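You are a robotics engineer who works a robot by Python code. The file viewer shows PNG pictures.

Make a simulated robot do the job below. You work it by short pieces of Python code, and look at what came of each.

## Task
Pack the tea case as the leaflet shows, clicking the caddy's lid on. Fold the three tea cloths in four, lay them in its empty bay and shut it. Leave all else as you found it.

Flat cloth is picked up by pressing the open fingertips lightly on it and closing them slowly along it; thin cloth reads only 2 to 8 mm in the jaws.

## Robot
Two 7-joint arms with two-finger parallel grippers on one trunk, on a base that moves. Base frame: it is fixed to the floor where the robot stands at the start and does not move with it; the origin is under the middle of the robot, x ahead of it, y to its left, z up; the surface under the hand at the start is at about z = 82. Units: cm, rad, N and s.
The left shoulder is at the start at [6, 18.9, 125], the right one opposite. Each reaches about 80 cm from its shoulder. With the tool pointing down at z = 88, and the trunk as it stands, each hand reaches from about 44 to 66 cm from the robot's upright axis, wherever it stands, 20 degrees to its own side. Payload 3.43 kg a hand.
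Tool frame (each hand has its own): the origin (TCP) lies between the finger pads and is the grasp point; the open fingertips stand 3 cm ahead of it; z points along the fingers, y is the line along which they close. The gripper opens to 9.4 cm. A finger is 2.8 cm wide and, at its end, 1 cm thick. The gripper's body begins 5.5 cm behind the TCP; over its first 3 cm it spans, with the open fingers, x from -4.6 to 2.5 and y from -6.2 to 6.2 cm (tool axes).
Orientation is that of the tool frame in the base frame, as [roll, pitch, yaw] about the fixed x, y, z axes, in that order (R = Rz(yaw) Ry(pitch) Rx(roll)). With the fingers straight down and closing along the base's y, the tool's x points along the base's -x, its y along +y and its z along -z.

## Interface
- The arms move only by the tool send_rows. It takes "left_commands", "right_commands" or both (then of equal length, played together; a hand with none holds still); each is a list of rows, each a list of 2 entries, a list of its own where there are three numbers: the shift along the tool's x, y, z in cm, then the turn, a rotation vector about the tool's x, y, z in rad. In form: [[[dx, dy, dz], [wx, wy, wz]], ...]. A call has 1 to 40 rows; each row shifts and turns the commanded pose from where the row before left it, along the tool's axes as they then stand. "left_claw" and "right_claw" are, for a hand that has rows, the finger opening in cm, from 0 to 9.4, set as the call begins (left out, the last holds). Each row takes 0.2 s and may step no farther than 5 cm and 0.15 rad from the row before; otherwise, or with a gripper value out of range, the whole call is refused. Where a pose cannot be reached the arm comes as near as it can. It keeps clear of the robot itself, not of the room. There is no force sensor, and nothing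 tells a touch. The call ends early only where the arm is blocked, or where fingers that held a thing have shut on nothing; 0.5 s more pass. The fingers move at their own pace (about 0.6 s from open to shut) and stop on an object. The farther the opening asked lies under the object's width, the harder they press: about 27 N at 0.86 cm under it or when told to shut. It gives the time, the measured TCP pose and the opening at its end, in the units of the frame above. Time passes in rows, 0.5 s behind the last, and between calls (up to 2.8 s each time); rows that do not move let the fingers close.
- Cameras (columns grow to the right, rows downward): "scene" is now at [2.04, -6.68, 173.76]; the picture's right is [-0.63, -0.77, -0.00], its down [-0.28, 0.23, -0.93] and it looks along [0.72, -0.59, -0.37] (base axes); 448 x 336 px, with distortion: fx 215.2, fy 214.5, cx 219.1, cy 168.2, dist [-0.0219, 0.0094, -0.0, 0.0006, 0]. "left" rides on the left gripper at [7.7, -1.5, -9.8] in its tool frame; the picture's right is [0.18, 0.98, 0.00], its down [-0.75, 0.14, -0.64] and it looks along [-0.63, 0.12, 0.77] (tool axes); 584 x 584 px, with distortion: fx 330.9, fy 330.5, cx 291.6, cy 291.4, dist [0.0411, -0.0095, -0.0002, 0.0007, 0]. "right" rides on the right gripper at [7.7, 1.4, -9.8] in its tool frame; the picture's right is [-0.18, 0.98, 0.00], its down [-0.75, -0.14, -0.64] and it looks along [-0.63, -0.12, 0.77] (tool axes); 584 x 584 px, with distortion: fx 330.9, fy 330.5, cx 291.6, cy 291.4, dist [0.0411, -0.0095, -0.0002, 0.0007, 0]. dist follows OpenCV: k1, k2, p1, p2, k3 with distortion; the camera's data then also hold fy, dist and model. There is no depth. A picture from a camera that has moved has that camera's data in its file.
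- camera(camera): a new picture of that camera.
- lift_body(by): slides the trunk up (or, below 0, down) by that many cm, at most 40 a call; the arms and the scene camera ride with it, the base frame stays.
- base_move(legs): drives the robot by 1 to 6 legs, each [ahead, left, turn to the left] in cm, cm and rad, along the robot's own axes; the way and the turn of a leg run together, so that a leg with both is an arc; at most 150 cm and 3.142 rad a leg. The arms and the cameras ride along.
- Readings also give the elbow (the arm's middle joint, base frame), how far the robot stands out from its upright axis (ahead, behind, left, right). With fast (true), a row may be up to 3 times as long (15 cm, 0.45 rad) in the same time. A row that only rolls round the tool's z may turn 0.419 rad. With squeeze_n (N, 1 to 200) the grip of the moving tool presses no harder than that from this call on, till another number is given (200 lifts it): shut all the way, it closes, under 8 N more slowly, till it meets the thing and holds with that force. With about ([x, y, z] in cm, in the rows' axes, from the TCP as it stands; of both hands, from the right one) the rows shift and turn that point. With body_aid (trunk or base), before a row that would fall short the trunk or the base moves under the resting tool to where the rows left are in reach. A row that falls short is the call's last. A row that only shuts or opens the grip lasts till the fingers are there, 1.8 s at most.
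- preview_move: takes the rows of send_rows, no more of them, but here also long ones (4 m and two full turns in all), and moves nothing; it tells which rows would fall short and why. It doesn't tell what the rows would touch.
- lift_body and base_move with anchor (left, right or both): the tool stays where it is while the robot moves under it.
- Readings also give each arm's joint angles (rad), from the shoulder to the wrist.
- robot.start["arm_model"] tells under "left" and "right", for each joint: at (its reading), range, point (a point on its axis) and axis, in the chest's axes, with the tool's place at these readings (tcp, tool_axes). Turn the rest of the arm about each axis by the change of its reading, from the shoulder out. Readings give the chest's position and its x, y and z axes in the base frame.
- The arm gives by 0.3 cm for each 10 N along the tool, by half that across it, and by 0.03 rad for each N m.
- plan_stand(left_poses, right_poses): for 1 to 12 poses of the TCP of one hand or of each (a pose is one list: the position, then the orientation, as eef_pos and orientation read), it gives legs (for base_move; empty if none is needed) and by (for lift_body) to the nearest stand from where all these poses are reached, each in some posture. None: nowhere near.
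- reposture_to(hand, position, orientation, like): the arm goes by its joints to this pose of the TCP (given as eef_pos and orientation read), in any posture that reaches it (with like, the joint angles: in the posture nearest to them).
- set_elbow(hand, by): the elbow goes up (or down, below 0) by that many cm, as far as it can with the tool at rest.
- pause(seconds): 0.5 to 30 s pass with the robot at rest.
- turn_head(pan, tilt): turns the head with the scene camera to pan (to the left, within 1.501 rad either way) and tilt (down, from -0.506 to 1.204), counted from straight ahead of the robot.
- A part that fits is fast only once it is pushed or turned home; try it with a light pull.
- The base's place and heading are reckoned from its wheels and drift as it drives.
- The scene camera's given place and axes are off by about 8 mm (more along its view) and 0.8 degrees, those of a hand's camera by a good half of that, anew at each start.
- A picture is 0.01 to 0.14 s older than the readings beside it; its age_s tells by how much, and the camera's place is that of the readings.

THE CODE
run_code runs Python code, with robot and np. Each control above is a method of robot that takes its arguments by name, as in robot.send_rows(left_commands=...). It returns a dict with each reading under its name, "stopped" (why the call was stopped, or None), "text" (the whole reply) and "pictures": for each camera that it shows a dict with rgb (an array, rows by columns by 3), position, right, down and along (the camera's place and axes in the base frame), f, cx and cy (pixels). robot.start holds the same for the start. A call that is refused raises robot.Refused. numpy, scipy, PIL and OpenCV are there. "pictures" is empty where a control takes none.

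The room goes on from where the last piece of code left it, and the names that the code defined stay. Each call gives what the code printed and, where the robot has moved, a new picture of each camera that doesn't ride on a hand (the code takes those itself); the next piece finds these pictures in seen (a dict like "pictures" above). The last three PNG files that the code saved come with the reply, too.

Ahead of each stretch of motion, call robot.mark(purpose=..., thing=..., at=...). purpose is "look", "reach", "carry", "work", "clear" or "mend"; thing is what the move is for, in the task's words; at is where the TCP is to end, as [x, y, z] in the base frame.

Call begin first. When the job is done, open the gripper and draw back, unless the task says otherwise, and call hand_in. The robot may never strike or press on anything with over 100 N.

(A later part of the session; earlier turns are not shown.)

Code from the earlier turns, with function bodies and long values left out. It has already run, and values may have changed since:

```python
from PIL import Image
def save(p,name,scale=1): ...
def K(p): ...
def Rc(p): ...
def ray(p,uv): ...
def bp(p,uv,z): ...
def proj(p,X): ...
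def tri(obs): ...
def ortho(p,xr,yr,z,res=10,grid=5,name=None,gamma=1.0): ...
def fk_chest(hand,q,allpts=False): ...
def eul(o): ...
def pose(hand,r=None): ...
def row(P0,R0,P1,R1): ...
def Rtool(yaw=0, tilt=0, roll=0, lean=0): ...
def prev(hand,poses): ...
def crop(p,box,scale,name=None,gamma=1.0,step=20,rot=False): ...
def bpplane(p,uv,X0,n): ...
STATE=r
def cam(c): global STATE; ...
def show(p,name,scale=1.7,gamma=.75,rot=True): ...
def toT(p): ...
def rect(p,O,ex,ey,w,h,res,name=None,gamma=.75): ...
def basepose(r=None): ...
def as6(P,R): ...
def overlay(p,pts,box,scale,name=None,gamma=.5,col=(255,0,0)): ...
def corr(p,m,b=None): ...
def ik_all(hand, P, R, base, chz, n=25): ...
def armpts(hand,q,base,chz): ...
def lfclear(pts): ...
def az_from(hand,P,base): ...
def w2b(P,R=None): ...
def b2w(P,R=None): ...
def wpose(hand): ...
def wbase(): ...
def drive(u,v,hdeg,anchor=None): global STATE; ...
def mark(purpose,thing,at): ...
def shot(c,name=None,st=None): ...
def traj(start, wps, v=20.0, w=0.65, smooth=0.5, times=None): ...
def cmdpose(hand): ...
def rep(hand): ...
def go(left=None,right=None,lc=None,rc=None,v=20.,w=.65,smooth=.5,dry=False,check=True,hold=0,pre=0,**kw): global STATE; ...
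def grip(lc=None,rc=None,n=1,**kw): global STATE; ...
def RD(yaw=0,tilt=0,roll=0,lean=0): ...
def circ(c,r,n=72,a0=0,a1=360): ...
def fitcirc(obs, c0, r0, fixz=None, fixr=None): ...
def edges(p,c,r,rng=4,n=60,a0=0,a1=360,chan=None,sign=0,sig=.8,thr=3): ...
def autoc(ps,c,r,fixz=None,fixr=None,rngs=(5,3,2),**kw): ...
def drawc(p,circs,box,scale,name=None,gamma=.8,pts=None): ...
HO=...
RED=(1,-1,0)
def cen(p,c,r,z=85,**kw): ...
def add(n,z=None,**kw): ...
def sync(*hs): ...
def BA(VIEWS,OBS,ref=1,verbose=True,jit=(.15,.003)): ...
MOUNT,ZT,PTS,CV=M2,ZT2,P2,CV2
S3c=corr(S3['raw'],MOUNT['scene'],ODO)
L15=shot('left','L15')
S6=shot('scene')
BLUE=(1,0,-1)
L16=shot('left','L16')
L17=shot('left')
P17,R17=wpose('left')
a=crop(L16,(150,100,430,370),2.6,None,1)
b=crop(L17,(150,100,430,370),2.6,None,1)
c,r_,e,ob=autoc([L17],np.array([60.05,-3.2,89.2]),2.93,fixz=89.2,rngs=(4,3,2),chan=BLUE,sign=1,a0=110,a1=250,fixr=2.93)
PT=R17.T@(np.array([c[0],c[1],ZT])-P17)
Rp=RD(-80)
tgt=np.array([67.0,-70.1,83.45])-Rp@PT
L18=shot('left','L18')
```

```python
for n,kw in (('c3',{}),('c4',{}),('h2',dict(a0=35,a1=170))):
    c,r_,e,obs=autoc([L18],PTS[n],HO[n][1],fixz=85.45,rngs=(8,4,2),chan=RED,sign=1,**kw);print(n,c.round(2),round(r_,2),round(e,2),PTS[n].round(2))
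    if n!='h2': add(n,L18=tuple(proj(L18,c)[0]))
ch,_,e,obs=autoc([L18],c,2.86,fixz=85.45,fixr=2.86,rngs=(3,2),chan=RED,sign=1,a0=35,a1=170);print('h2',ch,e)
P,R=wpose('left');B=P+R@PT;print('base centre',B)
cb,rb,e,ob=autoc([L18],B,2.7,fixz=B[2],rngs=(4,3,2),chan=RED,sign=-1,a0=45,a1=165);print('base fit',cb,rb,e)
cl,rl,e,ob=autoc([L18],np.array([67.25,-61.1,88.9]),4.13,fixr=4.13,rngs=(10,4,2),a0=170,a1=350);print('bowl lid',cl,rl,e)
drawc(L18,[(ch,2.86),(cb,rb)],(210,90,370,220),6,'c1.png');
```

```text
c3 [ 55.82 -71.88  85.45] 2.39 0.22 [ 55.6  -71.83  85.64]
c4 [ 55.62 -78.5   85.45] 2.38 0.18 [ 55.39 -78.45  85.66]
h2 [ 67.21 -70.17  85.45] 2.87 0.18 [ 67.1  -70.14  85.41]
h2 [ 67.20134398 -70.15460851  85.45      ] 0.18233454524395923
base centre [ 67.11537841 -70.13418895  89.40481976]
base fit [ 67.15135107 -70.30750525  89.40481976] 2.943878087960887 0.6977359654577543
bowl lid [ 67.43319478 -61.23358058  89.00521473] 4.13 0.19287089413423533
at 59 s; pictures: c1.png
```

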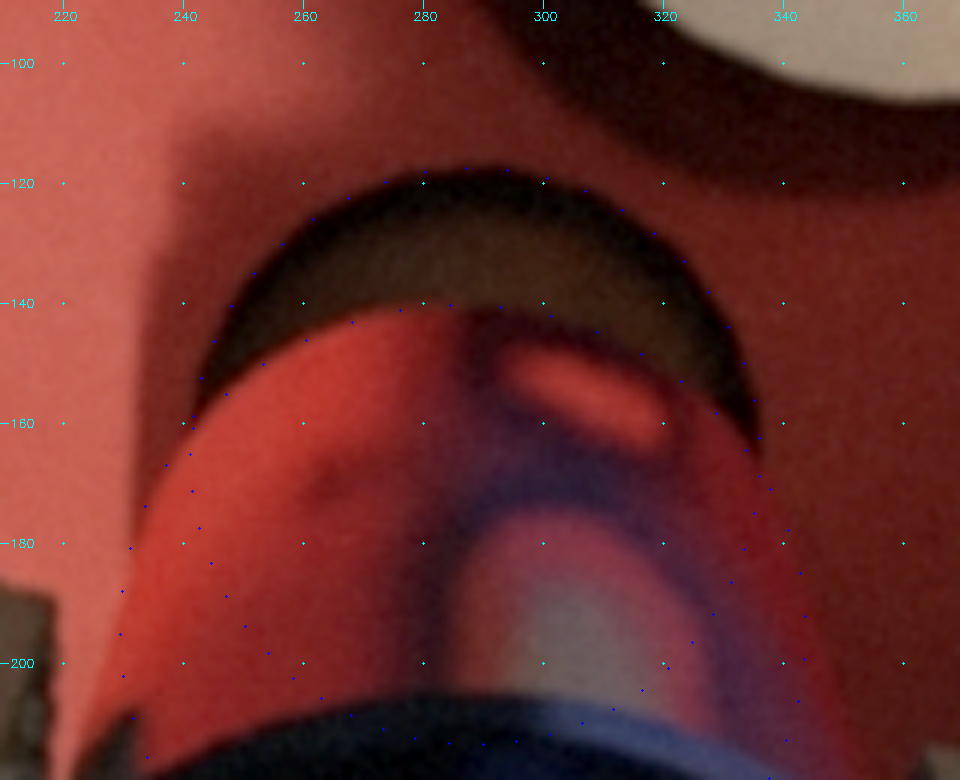

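```python
sync();P,R=wpose('left');t=P+[.08,-.05,0]
mark('carry','the blue cup (step 4)',[t[0],t[1],89.9])
go(left=[([t[0],t[1],92.6],Rp,7),([t[0],t[1],89.85],Rp,3)])
L19=shot('left')
a=crop(L18,(150,60,430,350),2.6,None,.8);b=crop(L19,(150,60,430,350),2.6,None,.8);Image.fromarray(np.hstack([a,b])).save('c1.png')
```

```text
left at [ 67.05 -70.05  89.9 ] err [-0.02 -0.    0.05] rot [-0.1 -0.2  0.1] grip 5.81 q [-0.28  1.22  0.12  1.22 -0.    0.58 -0.67] elb [ 53. -58. 131.] chest z 125.21 t 61.1
at 61 s; pictures: scene, c1.png
```

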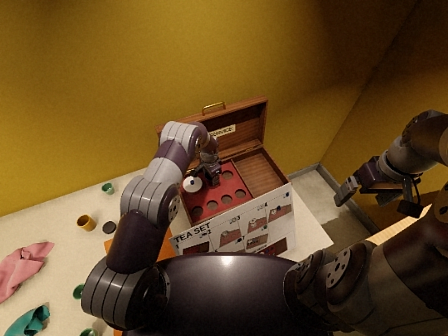

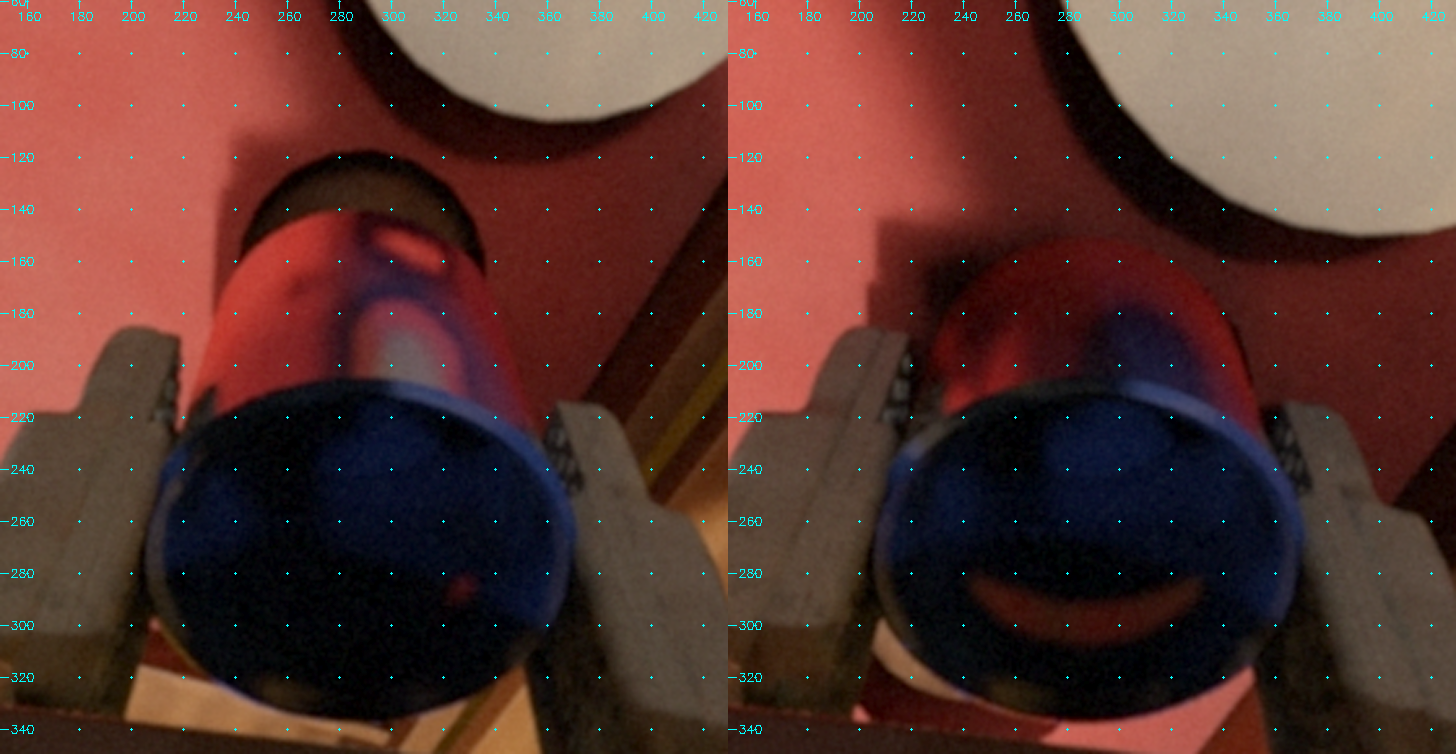

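```python
mark('clear','the blue cup (step 4)',[67,-70,98])
grip(lc=7.4)
L20=shot('left')
c,r_,e,ob=autoc([L20],np.array([67.2,-70.15,90.4]),2.93,fixr=2.93,rngs=(4,3,2));print('blue rim',c.round(2),r_,e)
sync();P,R=wpose('left')
mark('reach','the caddy (step 5)',[71.3,-15.5,95])
go(left=[(P+[0,0,8],Rp,14),([65,-55,100],RD(-62)),([70,-21,99],RD(-10)),([71.3,-15.5,95.3],RD(-5),12)],lc=7.4)
L21=shot('left','L21');S7=shot('scene')
crop(L21,(0,0,584,400),2.4,'c2.png',.8);crop(S7,(160,150,260,230),8,'c1.png',.9,step=10);
```

```text
left at [ 67.1 -70.   89.9] err [0.02 0.04 0.05] rot [0.1 0.1 0.1] grip 7.39 q [-0.28  1.22  0.11  1.21  0.    0.59 -0.67] elb [ 54. -58. 131.] chest z 125.21 t 61.7
blue rim [ 67.17 -70.11  90.44] 2.93 0.5627846666382649
left at [ 71.35 -15.59  95.17] err [ 0.05 -0.09 -0.13] rot [-0.1 -0.1 -0.2] grip 7.39 q [ 0.93  0.98  0.21  1.4   0.    0.56 -0.58] elb [ 56. -24. 137.] chest z 125.23 t 66.9
at 67 s; pictures: scene, c2.png, c1.png
```

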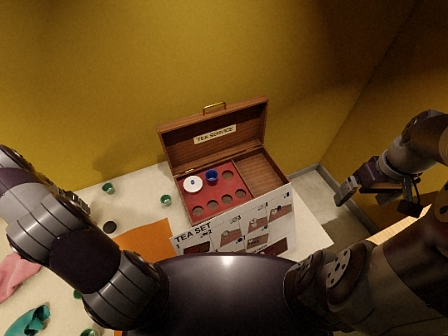

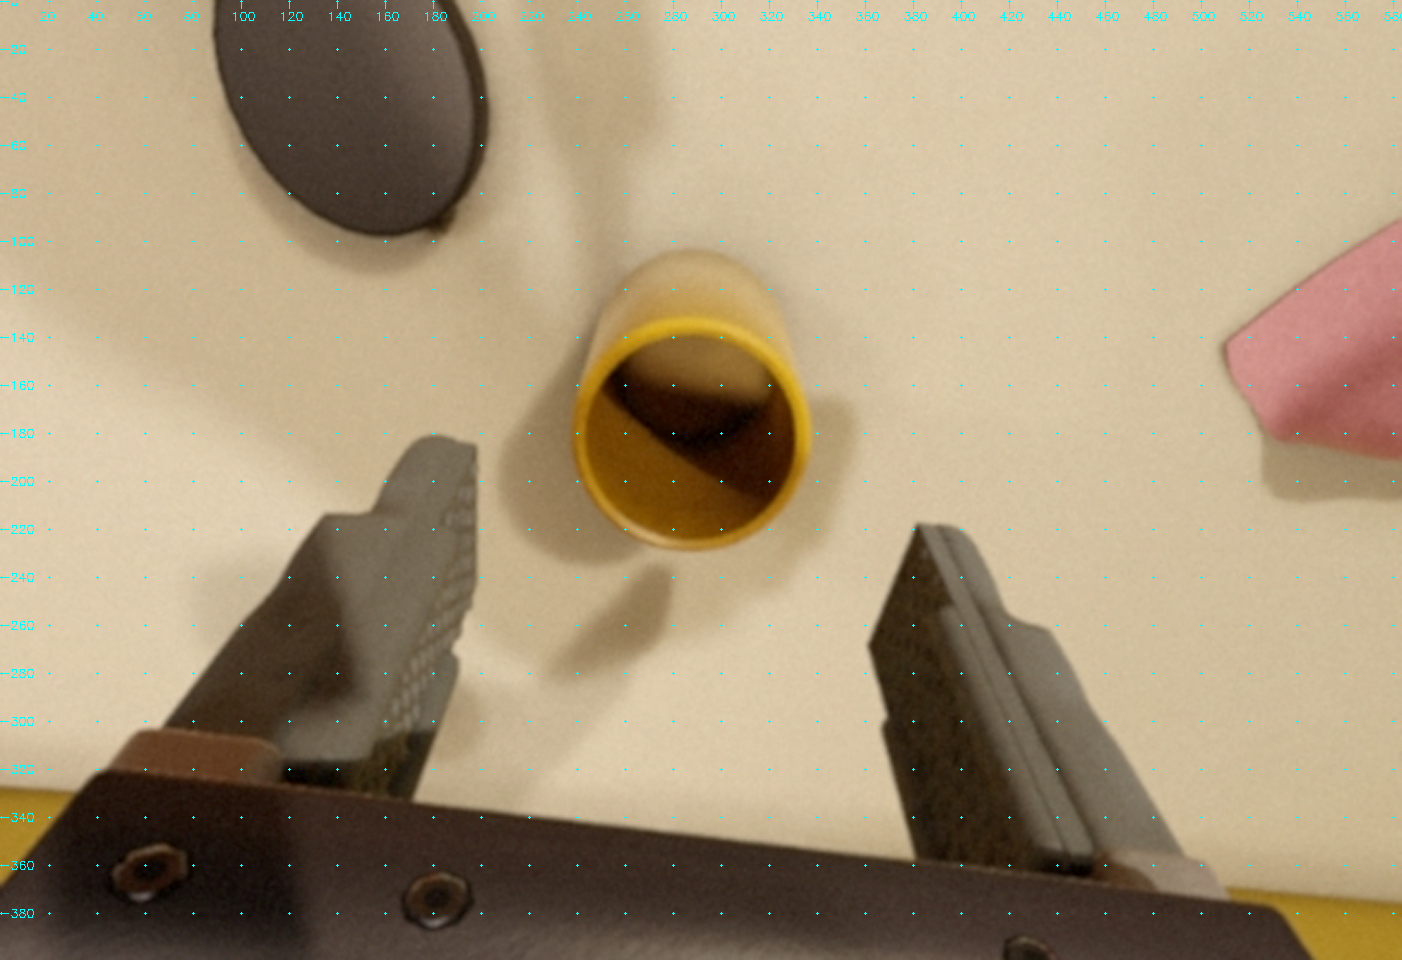

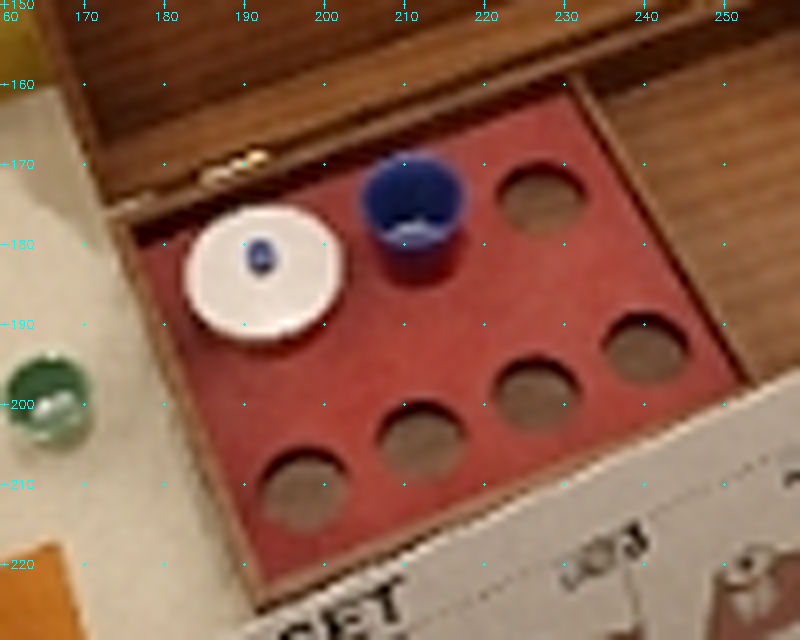

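```python
YEL=(.5,.5,-1)
for z in (87.7,88.2):
    c,r_,e,ob=autoc([L21],np.array([71.3,-15.5,z]),2.5,fixz=z,rngs=(6,3,2),chan=YEL,sign=-1);print(c.round(2),r_,e,' base near edge',(bp(L21,(286,103.5),ZT)-c).round(2))
c,r_,e,ob=autoc([L21,CV['R0'],S6],np.array([71.3,-15.5,88]),2.5,rngs=(4,3,2),chan=YEL,sign=-1);print(c.round(2),r_,e)
for z in (83.3,83.6):
    c2,r2,e2=fitcirc([(L21,[(89,5),(92,35),(108,68),(135,91),(160,97.5),(183,89),(195,62),(196,40),(189,12)])],np.array([66.5,-23,z]),2.6,fixz=z);print(c2.round(2),r2,e2)
```

```text
[ 71.34 -15.6   87.7 ] 2.6337935656599876 0.2206664689264523  base near edge [-2.7 -0.4 -5.5]
[ 71.13 -15.62  88.2 ] 2.5568851482242034 0.2261121026013994  base near edge [-2.49 -0.39 -6.  ]
[ 71.2  -15.61  88.05] 2.5878895674570215 0.7837870126933826
[ 66.31 -23.45  83.3 ] 2.6133374007389856 0.5513355616218991
[ 66.28 -23.35  83.6 ] 2.576998776702943 0.5513355406660697
at 67 s; pictures: none, as the robot has not moved
```

```python
sync()
mark('reach','the caddy (step 5)',[71.12,-15.62,87.9])
go(left=[([71.12,-15.62,87.9],RD(-5),9)],lc=7.4)
L22=shot('left','L22')
c,r_,e,ob=autoc([L22,L21],np.array([71.12,-15.62,88.2]),2.55,rngs=(6,4,2),chan=YEL,sign=-1);print('two view',c.round(2),r_,e)
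ZC,RC=c[2],r_
grip(lc=0,squeeze_n=15)
L23=shot('left');P23,R23=wpose('left')
c,r_,e,ob=autoc([L23],c,RC,fixz=ZC,fixr=RC,rngs=(6,4,2),chan=YEL,sign=-1);print(c.round(2),r_,e,(c-P23).round(2))
CT=R23.T@(np.array([c[0],c[1],ZT])-P23)
a=crop(L22,(150,100,430,370),2.6,None,1);b=drawc(L23,[(c,RC),((c[0],c[1],ZT),RC)],(150,100,430,370),2.6,None,1);Image.fromarray(np.hstack([a,b])).save('c1.png')
Rp=RD(-80);tgt=np.array([67.0,-77.95,83.45])-Rp@CT
if 4.6<STATE['left_grip_width']<5.4:
    sync()
    mark('carry','the caddy (step 5)',tgt)
    go(left=[([70.5,-16.5,96],RD(-6),14),([64,-45,100.5],RD(-42)),([63.5,-68,100],RD(-72)),([tgt[0],tgt[1],98],Rp,15),([tgt[0],tgt[1],95],Rp,10)])
    L24=shot('left','L24')
    crop(L24,(0,0,584,400),2.4,'c2.png',.8);
```

```text
left at [ 71.1  -15.55  87.96] err [-0.02  0.07  0.06] rot [-0.2  0.1  0.3] grip 7.39 q [ 0.94  1.16  0.23  1.27  0.01  0.48 -0.58] elb [ 57. -23. 131.] chest z 125.23 t 68.8
two view [ 71.12 -15.59  88.24] 2.5278018880753885 0.5632114598710319
left at [ 71.06 -15.58  87.96] err [-0.06  0.04  0.06] rot [0.1 0.1 0.3] grip 5.1 q [ 0.93  1.16  0.23  1.27 -0.    0.48 -0.57] elb [ 57. -23. 131.] chest z 125.23 t 70.2
[ 71.05 -15.52  88.24] 2.5278018880753885 0.6107733672795337 [-0.01  0.05  0.28]
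left at [ 66.82 -77.94  95.01] err [-0.14  0.02  0.01] rot [ 0.  -0.1 -0.2] grip 5.08 q [-0.39  1.3   0.02  0.96 -0.    0.87 -0.56] elb [ 51. -61. 130.] chest z 125.24 t 76.0
at 76 s; pictures: scene, c1.png, c2.png
```

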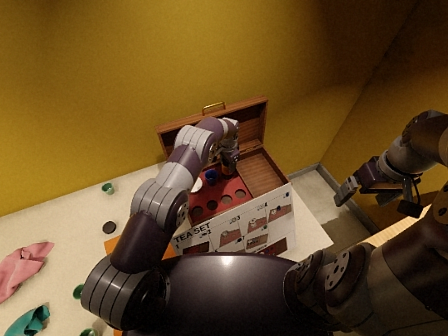

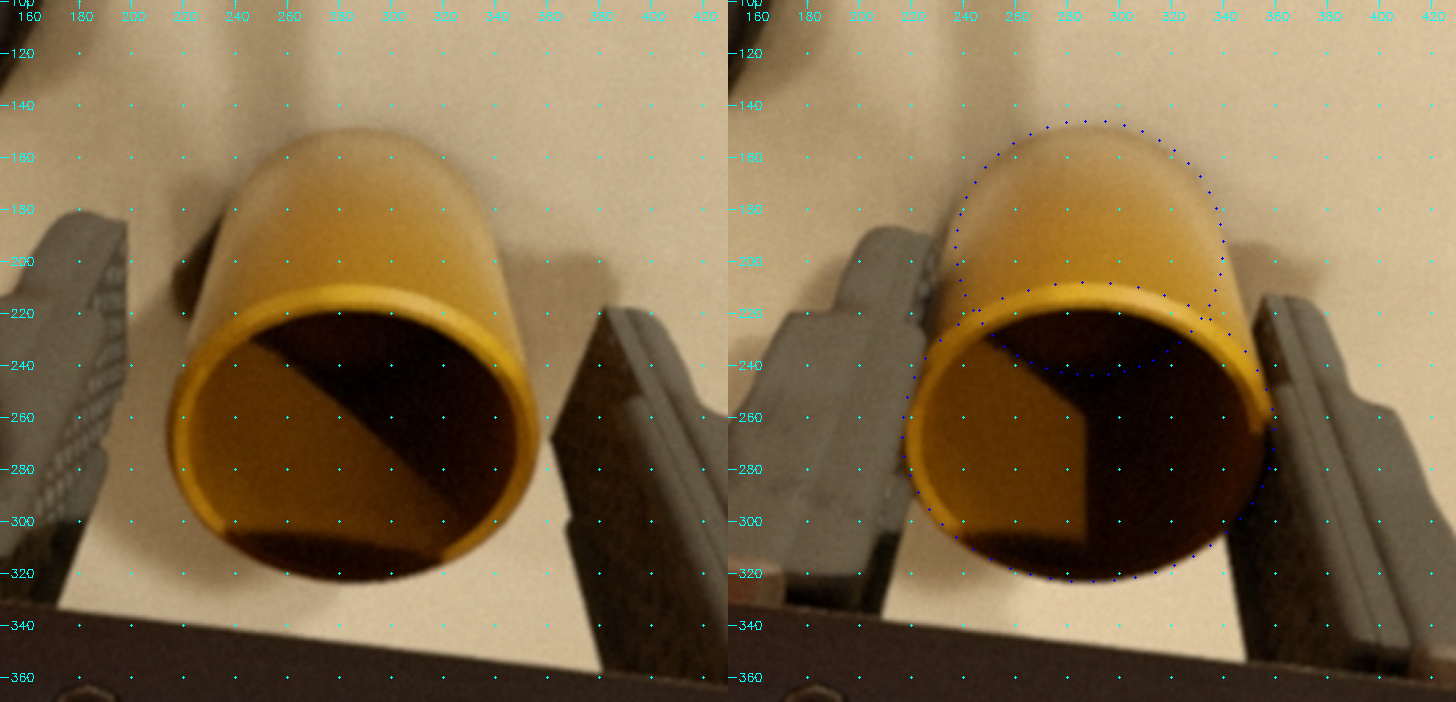

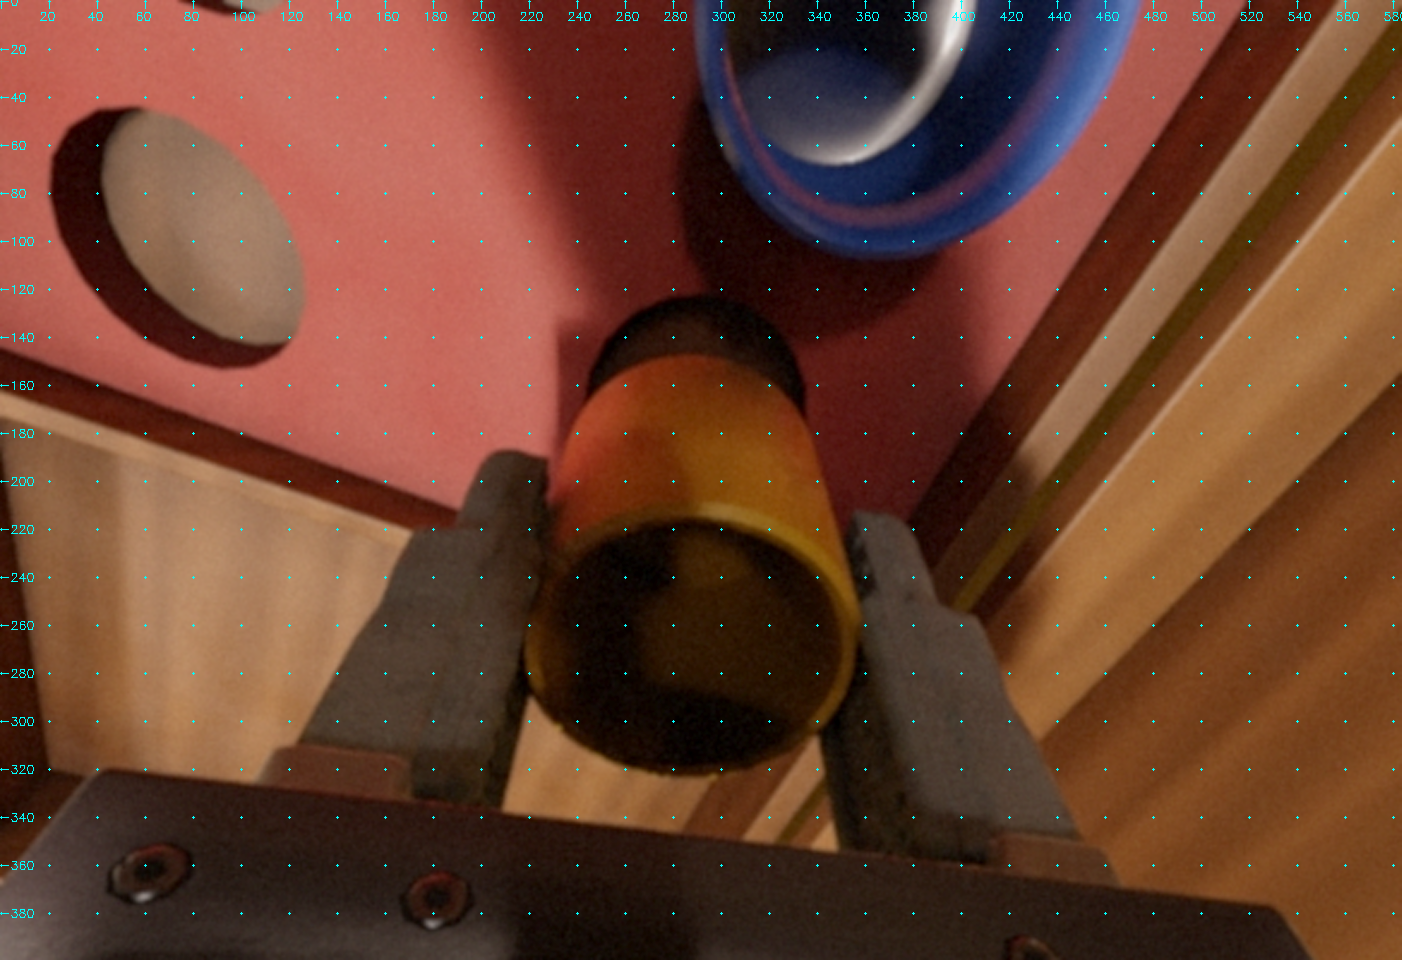

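```python
for z in (85.3,85.45,85.6):
    c,r_,e,obs=autoc([L24],PTS['c4'],2.38,fixz=z,rngs=(8,4,2),chan=RED,sign=1);print('c4',c.round(2),round(r_,3),round(e,2))
ch,rh,e,obs=autoc([L24],PTS['h3'],2.66,fixz=85.45,rngs=(6,3,2),chan=RED,sign=1,a0=30,a1=170);print('h3',ch,rh,e)
ch,rh,e,obs=autoc([L24],ch,2.66,fixz=85.45,fixr=2.66,rngs=(3,2),chan=RED,sign=1,a0=30,a1=170);print('h3',ch,e)
P,R=wpose('left');B=P+R@CT;print('base centre',B)
ct,rt,e,ob=autoc([L24],B+[0,0,6.02],RC,fixz=B[2]+6.02,rngs=(4,3,2));print('rim fit',ct,rt,e)
cb,rb,e,ob=autoc([L24],B,2.5,fixz=B[2]+.1,fixr=2.5,rngs=(4,3,2),chan=RED,sign=-1,a0=50,a1=150);print('base fit',cb,rb,e)
drawc(L24,[(ch,2.66),(cb,rb),(ct,rt)],(200,100,380,340),4.5,'c1.png');
```

```text
c4 [ 55.61 -78.67  85.3 ] 2.414 0.24
c4 [ 55.68 -78.61  85.45] 2.395 0.24
c4 [ 55.75 -78.55  85.6 ] 2.376 0.24
h3 [ 67.02395481 -77.93502665  85.45      ] 2.6430606118548923 0.28341044304680874
h3 [ 67.02853653 -77.95649434  85.45      ] 0.2838150235443839
base centre [ 66.87921309 -77.92827792  89.25429521]
rim fit [ 66.93046736 -77.91200526  95.27429521] 2.5226179090126757 0.6472721623998905
base fit [ 66.89229458 -77.89436578  89.35429521] 2.5 0.3856132488925826
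at 76 s; pictures: c1.png
```

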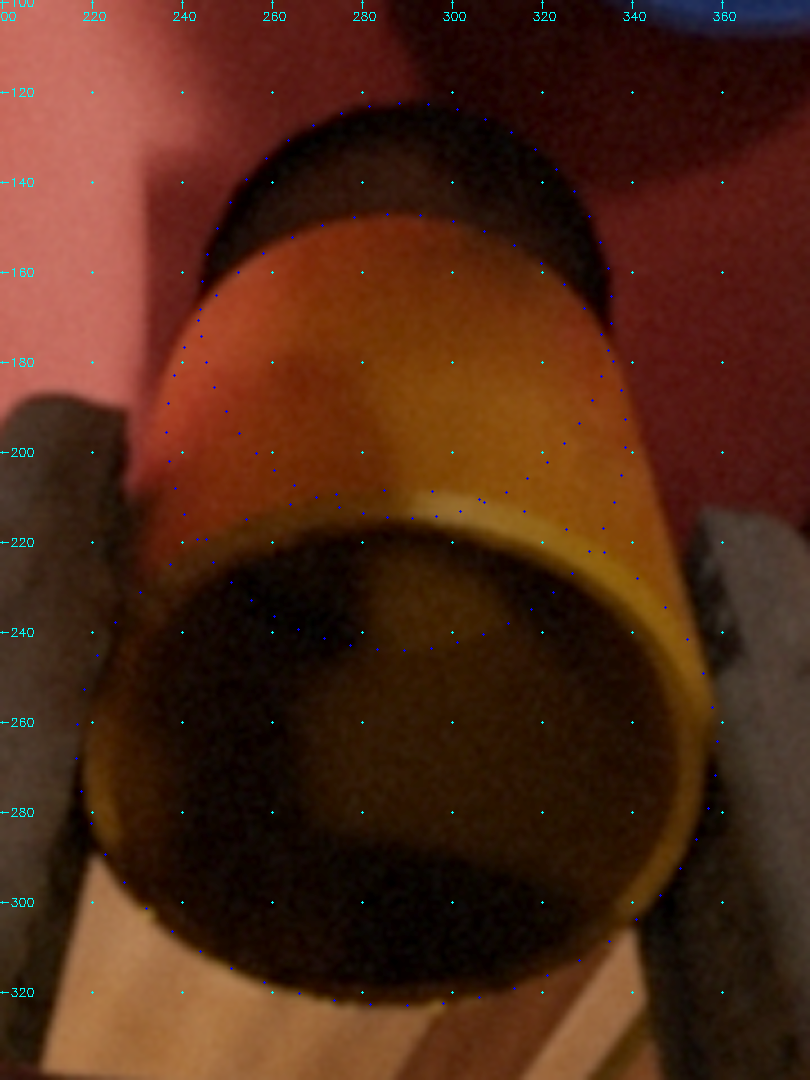

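```python
sync();P,R=wpose('left');t=P+[.14,-.04,0]
mark('carry','the caddy (step 5)',[t[0],t[1],89.1])
go(left=[([t[0],t[1],91.9],Rp,7),([t[0],t[1],89.1],Rp,3)])
L25=shot('left')
a=crop(L24,(150,60,430,350),2.6,None,.7);b=crop(L25,(150,60,430,350),2.6,None,.7);Image.fromarray(np.hstack([a,b])).save('c1.png')
```

```text
left at [ 66.92 -77.94  89.2 ] err [-0.04  0.04  0.1 ] rot [ 0.  -0.1 -0.2] grip 5.08 q [-0.39  1.47  0.01  0.82 -0.    0.85 -0.56] elb [ 52. -61. 125.] chest z 125.24 t 78.5
at 78 s; pictures: scene, c1.png
```

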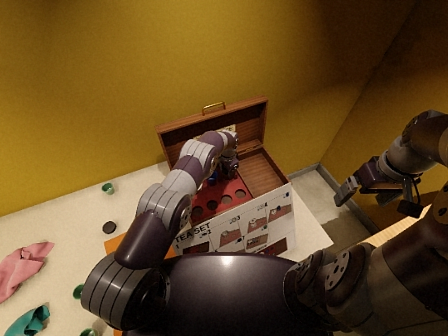

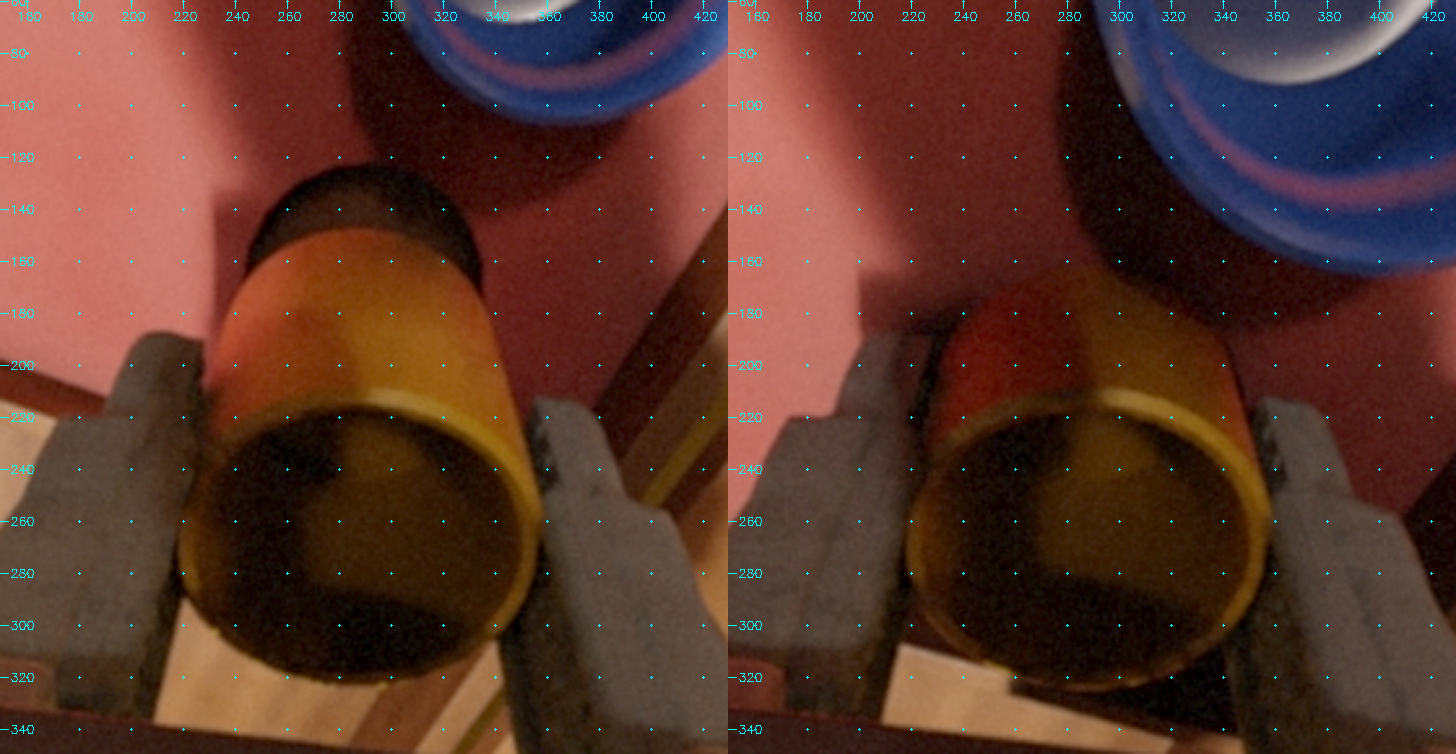

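```python
mark('clear','the caddy (step 5)',[66.9,-77.9,97])
grip(lc=7.0)
L26=shot('left');P26,R26=wpose('left')
CAD,r_,e,ob=autoc([L26],np.array([67.0,-77.95,89.5]),RC,fixr=RC,rngs=(4,3,2));print('caddy rim',CAD.round(2),r_,e,(CAD-P26).round(2))
drawc(L26,[(CAD,RC)],(170,140,410,350),4,'c1.png',.7)
sync();P,R=wpose('left')
mark('reach',"the caddy's lid (step 6)",[66.3,-23.4,92])
go(left=[(P+[0,0,8.5],Rp,14),([64.5,-62,99.5],RD(-66)),([65.5,-30,97],RD(-17)),([66.3,-23.4,92],RD(-10),12)],lc=7.6)
L27=shot('left','L27')
crop(L27,(100,0,484,300),3.5,'c2.png',.7);
```

```text
left at [ 66.9  -77.98  89.17] err [-0.06 -0.    0.07] rot [ 0.1 -0.1 -0.2] grip 7.0 q [-0.39  1.47  0.    0.81 -0.    0.85 -0.56] elb [ 52. -61. 125.] chest z 125.24 t 79.0
caddy rim [ 66.93 -77.87  89.55] 2.5278018880753885 0.5409935415996533 [0.03 0.11 0.38]
left at [ 66.   -23.44  91.8 ] err [-0.3  -0.04 -0.2 ] rot [-0.3  0.5  0.1] grip 7.59 q [ 0.82  0.88  0.34  1.67  0.01  0.26 -0.56] elb [ 57. -27. 138.] chest z 125.28 t 84.3
at 84 s; pictures: scene, c1.png, c2.png
```

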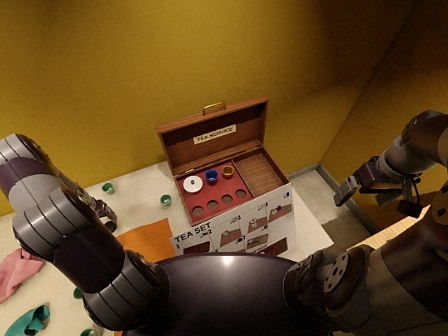

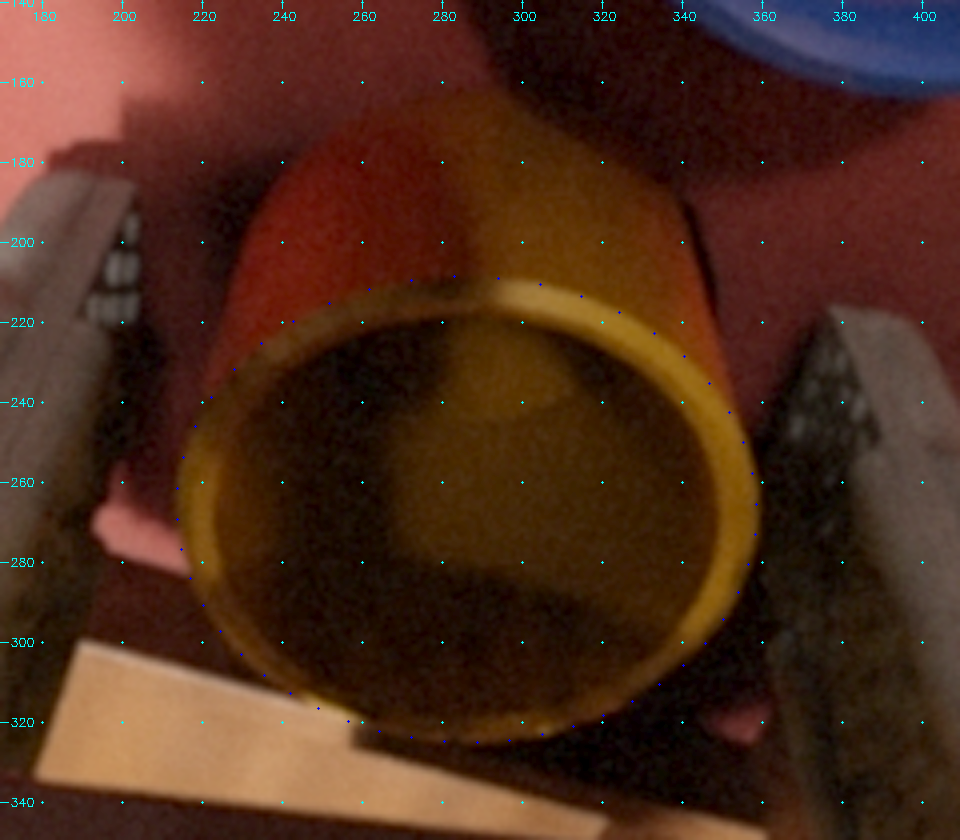

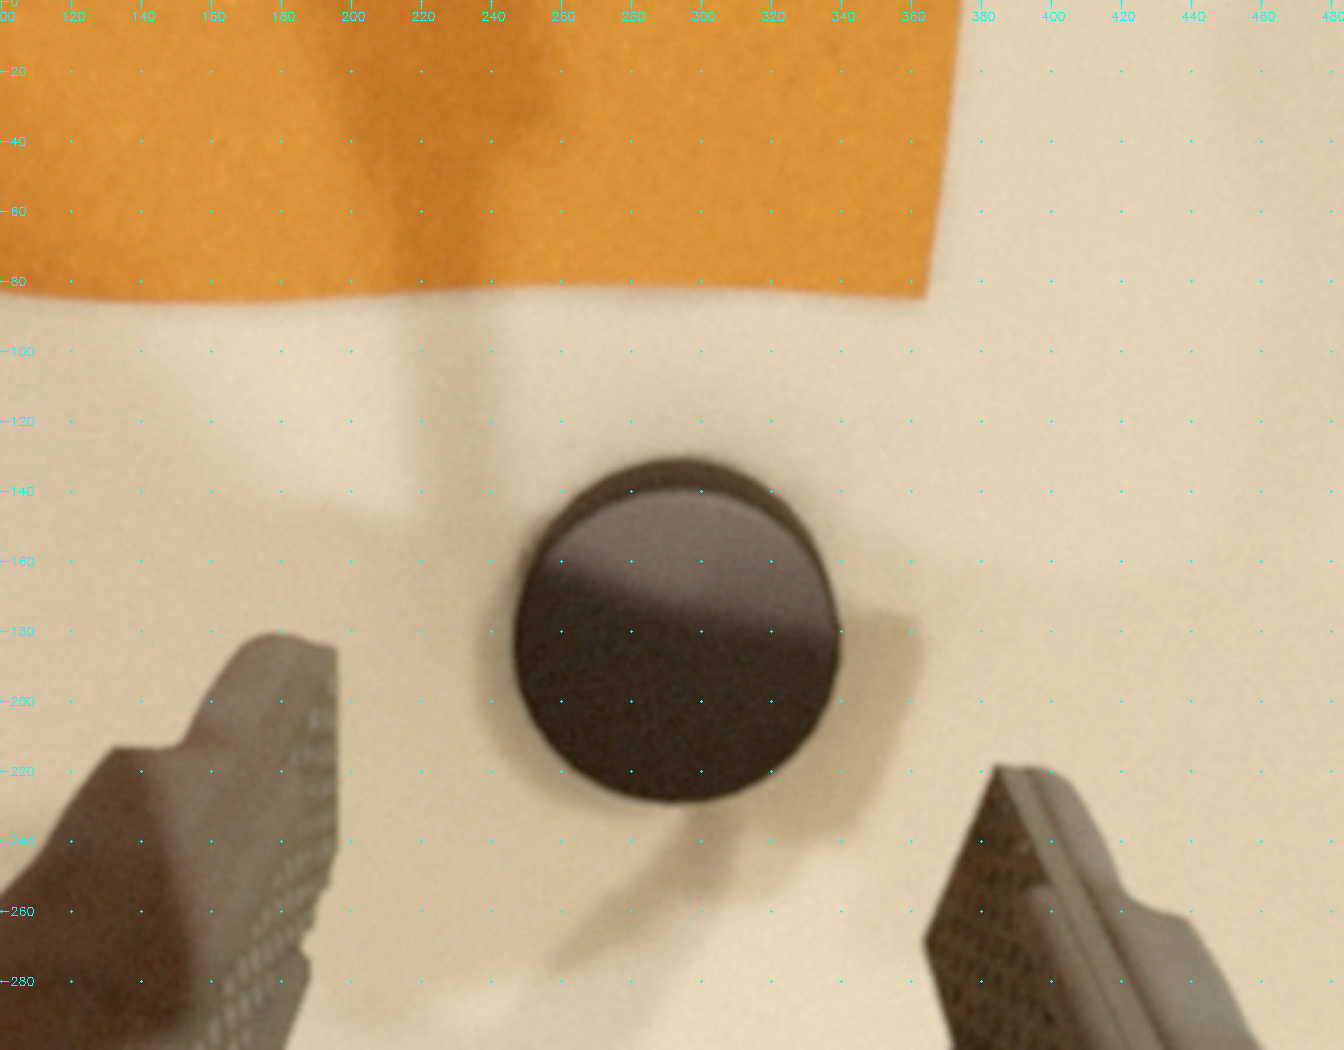

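```python
top27=[(294,139),(270,146),(254,162),(246.8,185),(255,209),(273,224),(293,228.7),(315,223.5),(332,207),(339.5,183),(333,160),(317,145)]
top21=[(89,5),(92,35),(108,68),(135,91),(160,97.5),(183,89),(195,62),(196,40),(189,12)]
c,r_,e=fitcirc([(L27,top27),(L21,top21)],np.array([66.3,-23.4,83.6]),2.6);print(c,r_,e)
bot27=[(295,130.3),(275,135),(261,146),(315,136),(329,149)]
for z in (83.5,83.8,84.1):
    c,r_,e=fitcirc([(L27,top27)],np.array([66.3,-23.4,z]),2.6,fixz=z)
    zs=np.arange(81.5,84,.02);k=np.argmin([np.sum((np.linalg.norm(bp(L27,bot27,zz)[:,:2]-c[:2],axis=1)-r_)**2) for zz in zs])
    print(c.round(2),round(r_,2),round(e,2),'bottom z',zs[k].round(2))
print(bp(L27,(364.3,84.3),ZT+.15));add('oFL',L27=(364.3,84.3))
a=crop(L15,(0,120,80,240),6,None,.7);b=crop(CV['R0'],(320,270,370,320),14,None,.7)
im=np.zeros((720,a.shape[1]+b.shape[1],3),np.uint8);im[:a.shape[0],:a.shape[1]]=a;im[:b.shape[0],a.shape[1]:]=b;Image.fromarray(im).save('c1.png')
```

```text
[ 66.1912142  -23.14799623  84.11651851] 2.5068794300325115 0.7613678016576836
[ 66.42 -23.12  83.5 ] 2.57 0.36 bottom z 81.92
[ 66.29 -23.12  83.8 ] 2.53 0.36 bottom z 82.26
[ 66.17 -23.12  84.1 ] 2.48 0.36 bottom z 82.58
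[ 61.61171404 -19.75001561  82.35424887]
at 84 s; pictures: c1.png
```

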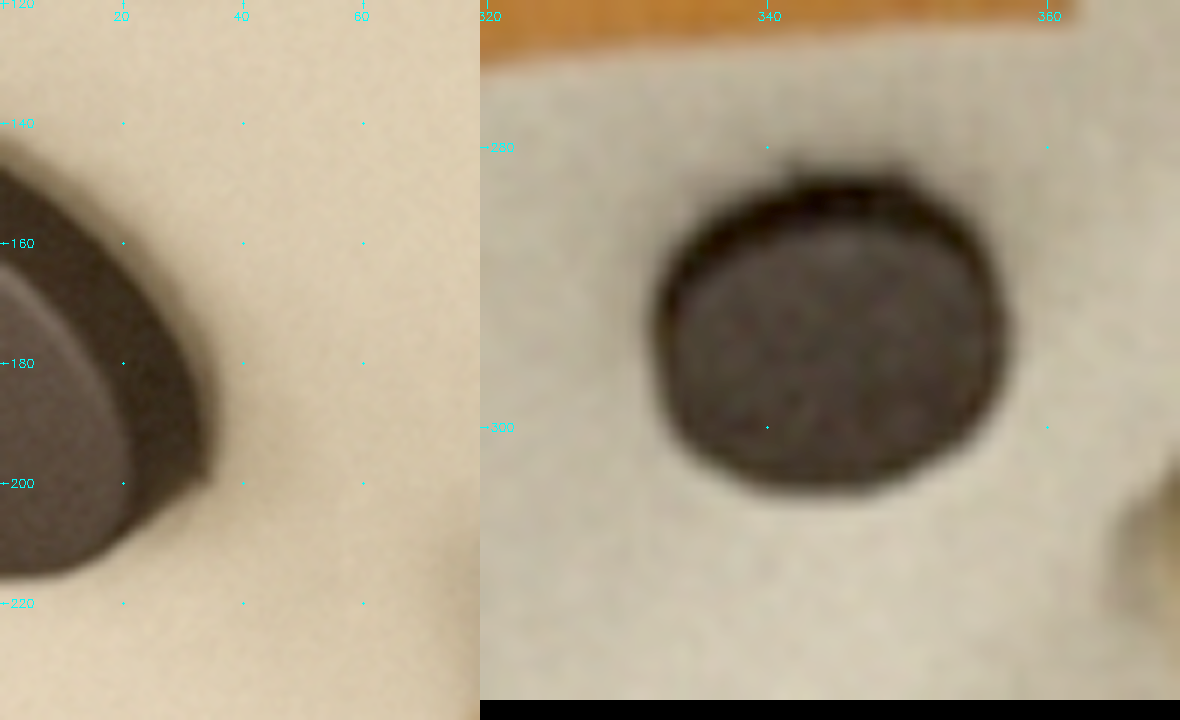

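```python
sync()
mark('reach',"the caddy's lid (step 6)",[66.22,-23.12,85.6])
go(left=[([66.22,-23.12,85.6],RD(-10),7)],lc=7.6)
L28=shot('left','L28')
grip(lc=0,squeeze_n=35)
L29=shot('left');P29,R29=wpose('left')
a=crop(L28,(170,130,410,320),3.1,None,.7);b=crop(L29,(170,130,410,320),3.1,None,.7);Image.fromarray(np.hstack([a,b])).save('c1.png')
```

```text
left at [ 66.26 -23.1   85.58] err [ 0.04  0.02 -0.02] rot [ 0.3 -0.3  0.1] grip 7.59 q [ 0.82  1.06  0.36  1.53 -0.01  0.19 -0.54] elb [ 58. -26. 132.] chest z 125.28 t 86.0
left at [ 66.27 -23.09  85.6 ] err [ 0.05  0.03 -0.  ] rot [ 0.2 -0.   0.1] grip 5.02 q [ 0.82  1.06  0.36  1.53 -0.01  0.19 -0.54] elb [ 58. -26. 132.] chest z 125.28 t 87.1
at 87 s; pictures: scene, c1.png
```

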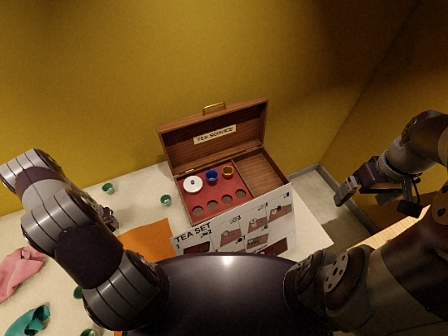

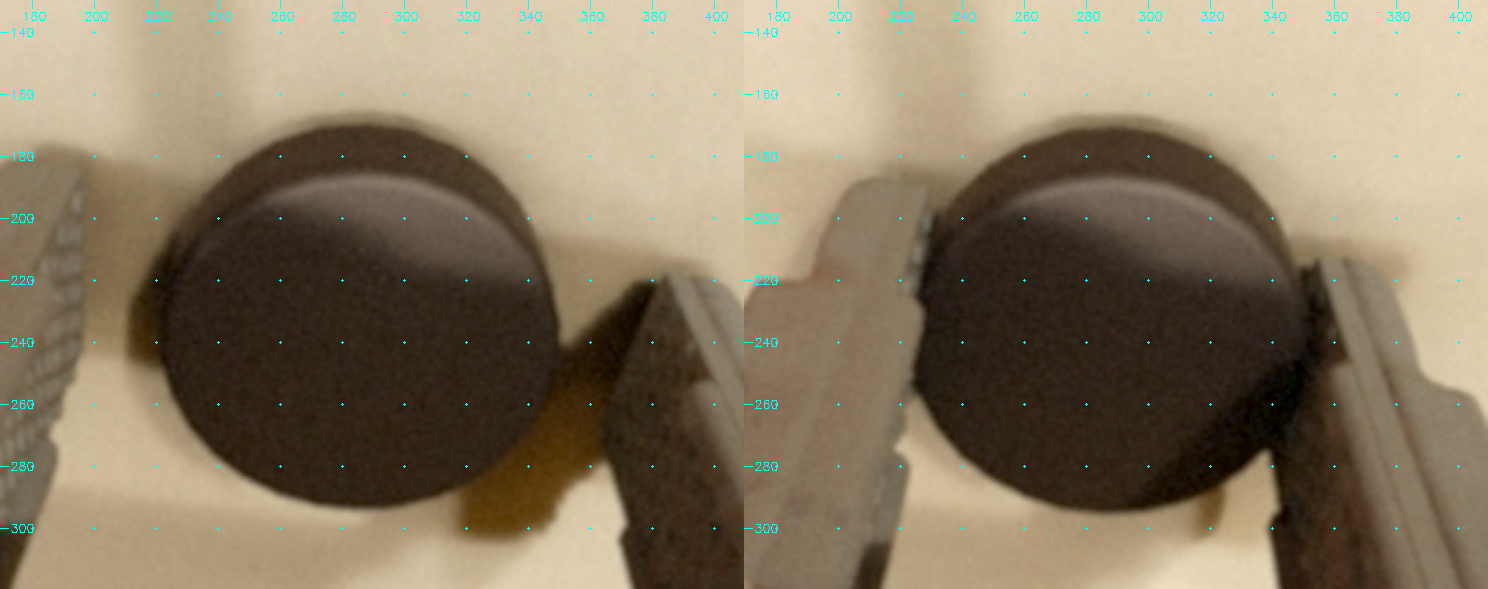

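```python
GRY=(1,1,1)
e28=np.vstack([edges(L28,[66.25,-23.12,83.95],2.53,5,40,-100,80,GRY,1),edges(L28,[66.25,-23.12,83.95],2.53,4,16,130,210,GRY,-1)])
e27=np.vstack([edges(L27,[66.25,-23.12,83.95],2.53,3,40,-100,80,GRY,1),edges(L27,[66.25,-23.12,83.95],2.53,3,16,130,210,GRY,-1)])
print('two view',fitcirc([(L28,e28),(L27,e27)],np.array([66.25,-23.12,84]),2.53))
print('fix r',fitcirc([(L28,e28)],np.array([66.25,-23.12,84]),RC,fixr=RC))
e29=np.vstack([edges(L29,[66.25,-23.12,83.95],2.53,5,30,-70,50,GRY,1),edges(L29,[66.25,-23.12,83.95],2.53,4,16,130,210,GRY,-1)])
ct,r_,e=fitcirc([(L29,e29)],np.array([66.25,-23.12,84]),RC,fixr=RC);print('held',ct,e,(ct-P29).round(2))
eb=edges(L29,[ct[0],ct[1],ct[2]-1.55],RC,4,20,130,210,GRY,1)
zs=np.arange(81.5,84,.02);k=np.argmin([np.sum((np.linalg.norm(bp(L29,eb,zz)[:,:2]-ct[:2],axis=1)-RC)**2) for zz in zs]);print('side bottom',zs[k])
CLT=R29.T@(ct-P29);CLH=ct[2]-zs[k]
print('tool axis',R29[:,2],R26[:,2])
Rp=RD(-80);tgt=np.array([CAD[0],CAD[1],CAD[2]+CLH])-Rp@CLT;print(tgt)
sync()
mark('carry',"the caddy's lid (step 6)",tgt)
go(left=[([66,-24,93],RD(-11),14),([63.5,-48,99],RD(-45)),([64,-70,98.5],RD(-74)),([tgt[0],tgt[1],97],Rp,14),(tgt+[0,0,2.2],Rp,8)])
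L30=shot('left','L30')
crop(L30,(170,90,410,320),4.5,'c2.png',.6);
```

```text
two view (array([ 66.11635666, -23.15438904,  84.33746472]), np.float64(2.461976038004827), 0.48895107377551156)
fix r (array([ 66.31888073, -23.14207901,  84.02997736]), np.float64(2.5278018880753885), 0.5184050632296865)
held [ 66.31426432 -23.07203668  84.11086247] 0.4219380320273535 [ 0.04  0.01 -1.49]
side bottom 82.5399999999998
tool axis [ 6.18949669e-04  3.53892718e-03 -9.99993546e-01] [ 0.00238517  0.00142576 -0.99999614]
[ 66.90516893 -77.82817869  92.60965194]
left at [ 67.01 -77.72  94.82] err [0.1  0.1  0.01] rot [ 0.1 -0.2  0.3] grip 5.02 q [-0.39  1.29  0.04  0.94 -0.    0.87 -0.56] elb [ 51. -61. 130.] chest z 125.29 t 92.6
at 93 s; pictures: scene, c2.png
```

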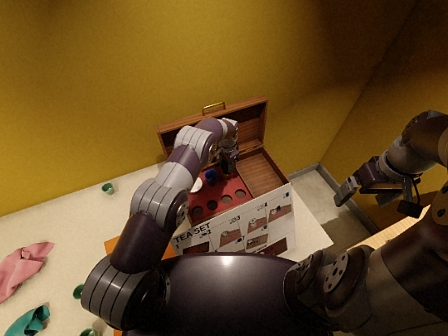

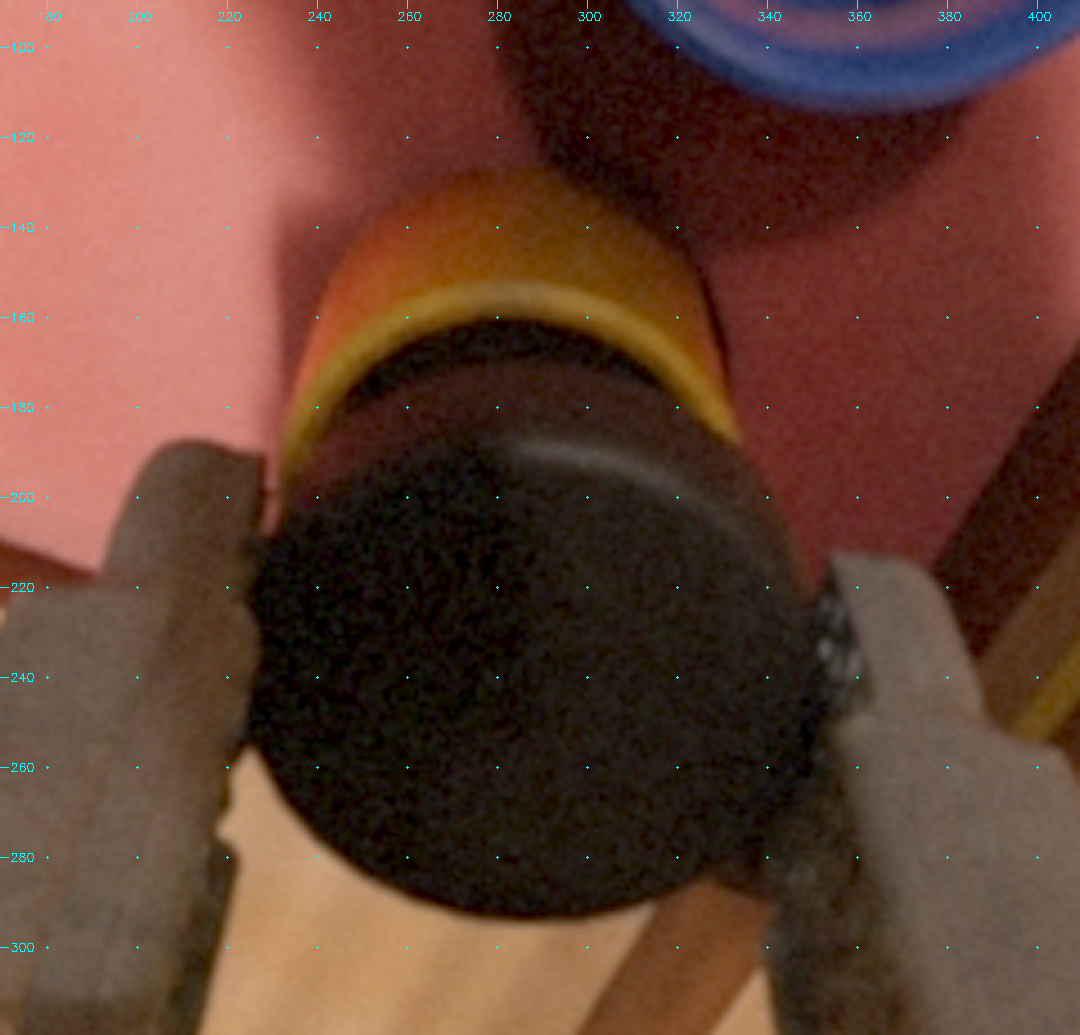

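```python
P,R=wpose('left');LT=P+R@CLT;print('lid top centre',LT)
c,r_,e,ob=autoc([L30],CAD,RC,fixz=CAD[2],fixr=RC,rngs=(4,3,2),a0=25,a1=175,chan=(0,1,0),sign=-1,thr=1);print('caddy outer',c,e)
c2,r2,e,ob=autoc([L30],CAD,2.17,fixz=CAD[2],rngs=(4,3,2),a0=50,a1=150,chan=(1,1,0),sign=1,thr=1);print('caddy inner',c2,r2,e)
c3,r3,e,ob=autoc([L26],CAD,2.17,fixz=CAD[2],rngs=(4,3,2),chan=(1,1,0),sign=1,thr=1);print('caddy inner L26',c3,r3,e)
c2,r2,e,ob=autoc([L30],CAD,r3,fixz=CAD[2],fixr=r3,rngs=(4,3,2),a0=50,a1=150,chan=(1,1,0),sign=1,thr=1);print('caddy inner',c2,r2,e)
c4,r4,e,ob=autoc([L30],LT,RC,fixz=LT[2],fixr=RC,rngs=(4,3,2),a0=200,a1=295,chan=(1,1,1),sign=1,thr=1);print('lid far edge',c4,e)
drawc(L30,[(c,RC),(LT,RC),(LT-[0,0,CLH],RC)],(200,120,380,310),5.5,'c2.png',.6);
```

```text
lid top centre [ 67.03785845 -77.75807389  93.33078215]
caddy outer [ 66.8933022  -77.85351324  89.54958267] 0.5205441312120487
caddy inner [ 67.02049551 -78.09481171  89.54958267] 2.471624849546004 0.4454228782107154
caddy inner L26 [ 66.92393405 -77.85721287  89.54958267] 2.2128774493489436 0.49643883568323244
caddy inner [ 66.97272371 -77.81244967  89.54958267] 2.2128774493489436 0.6046162825745387
lid far edge [ 67.06313819 -77.70490018  93.33078215] 0.22902542296964679
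at 93 s; pictures: c2.png
```

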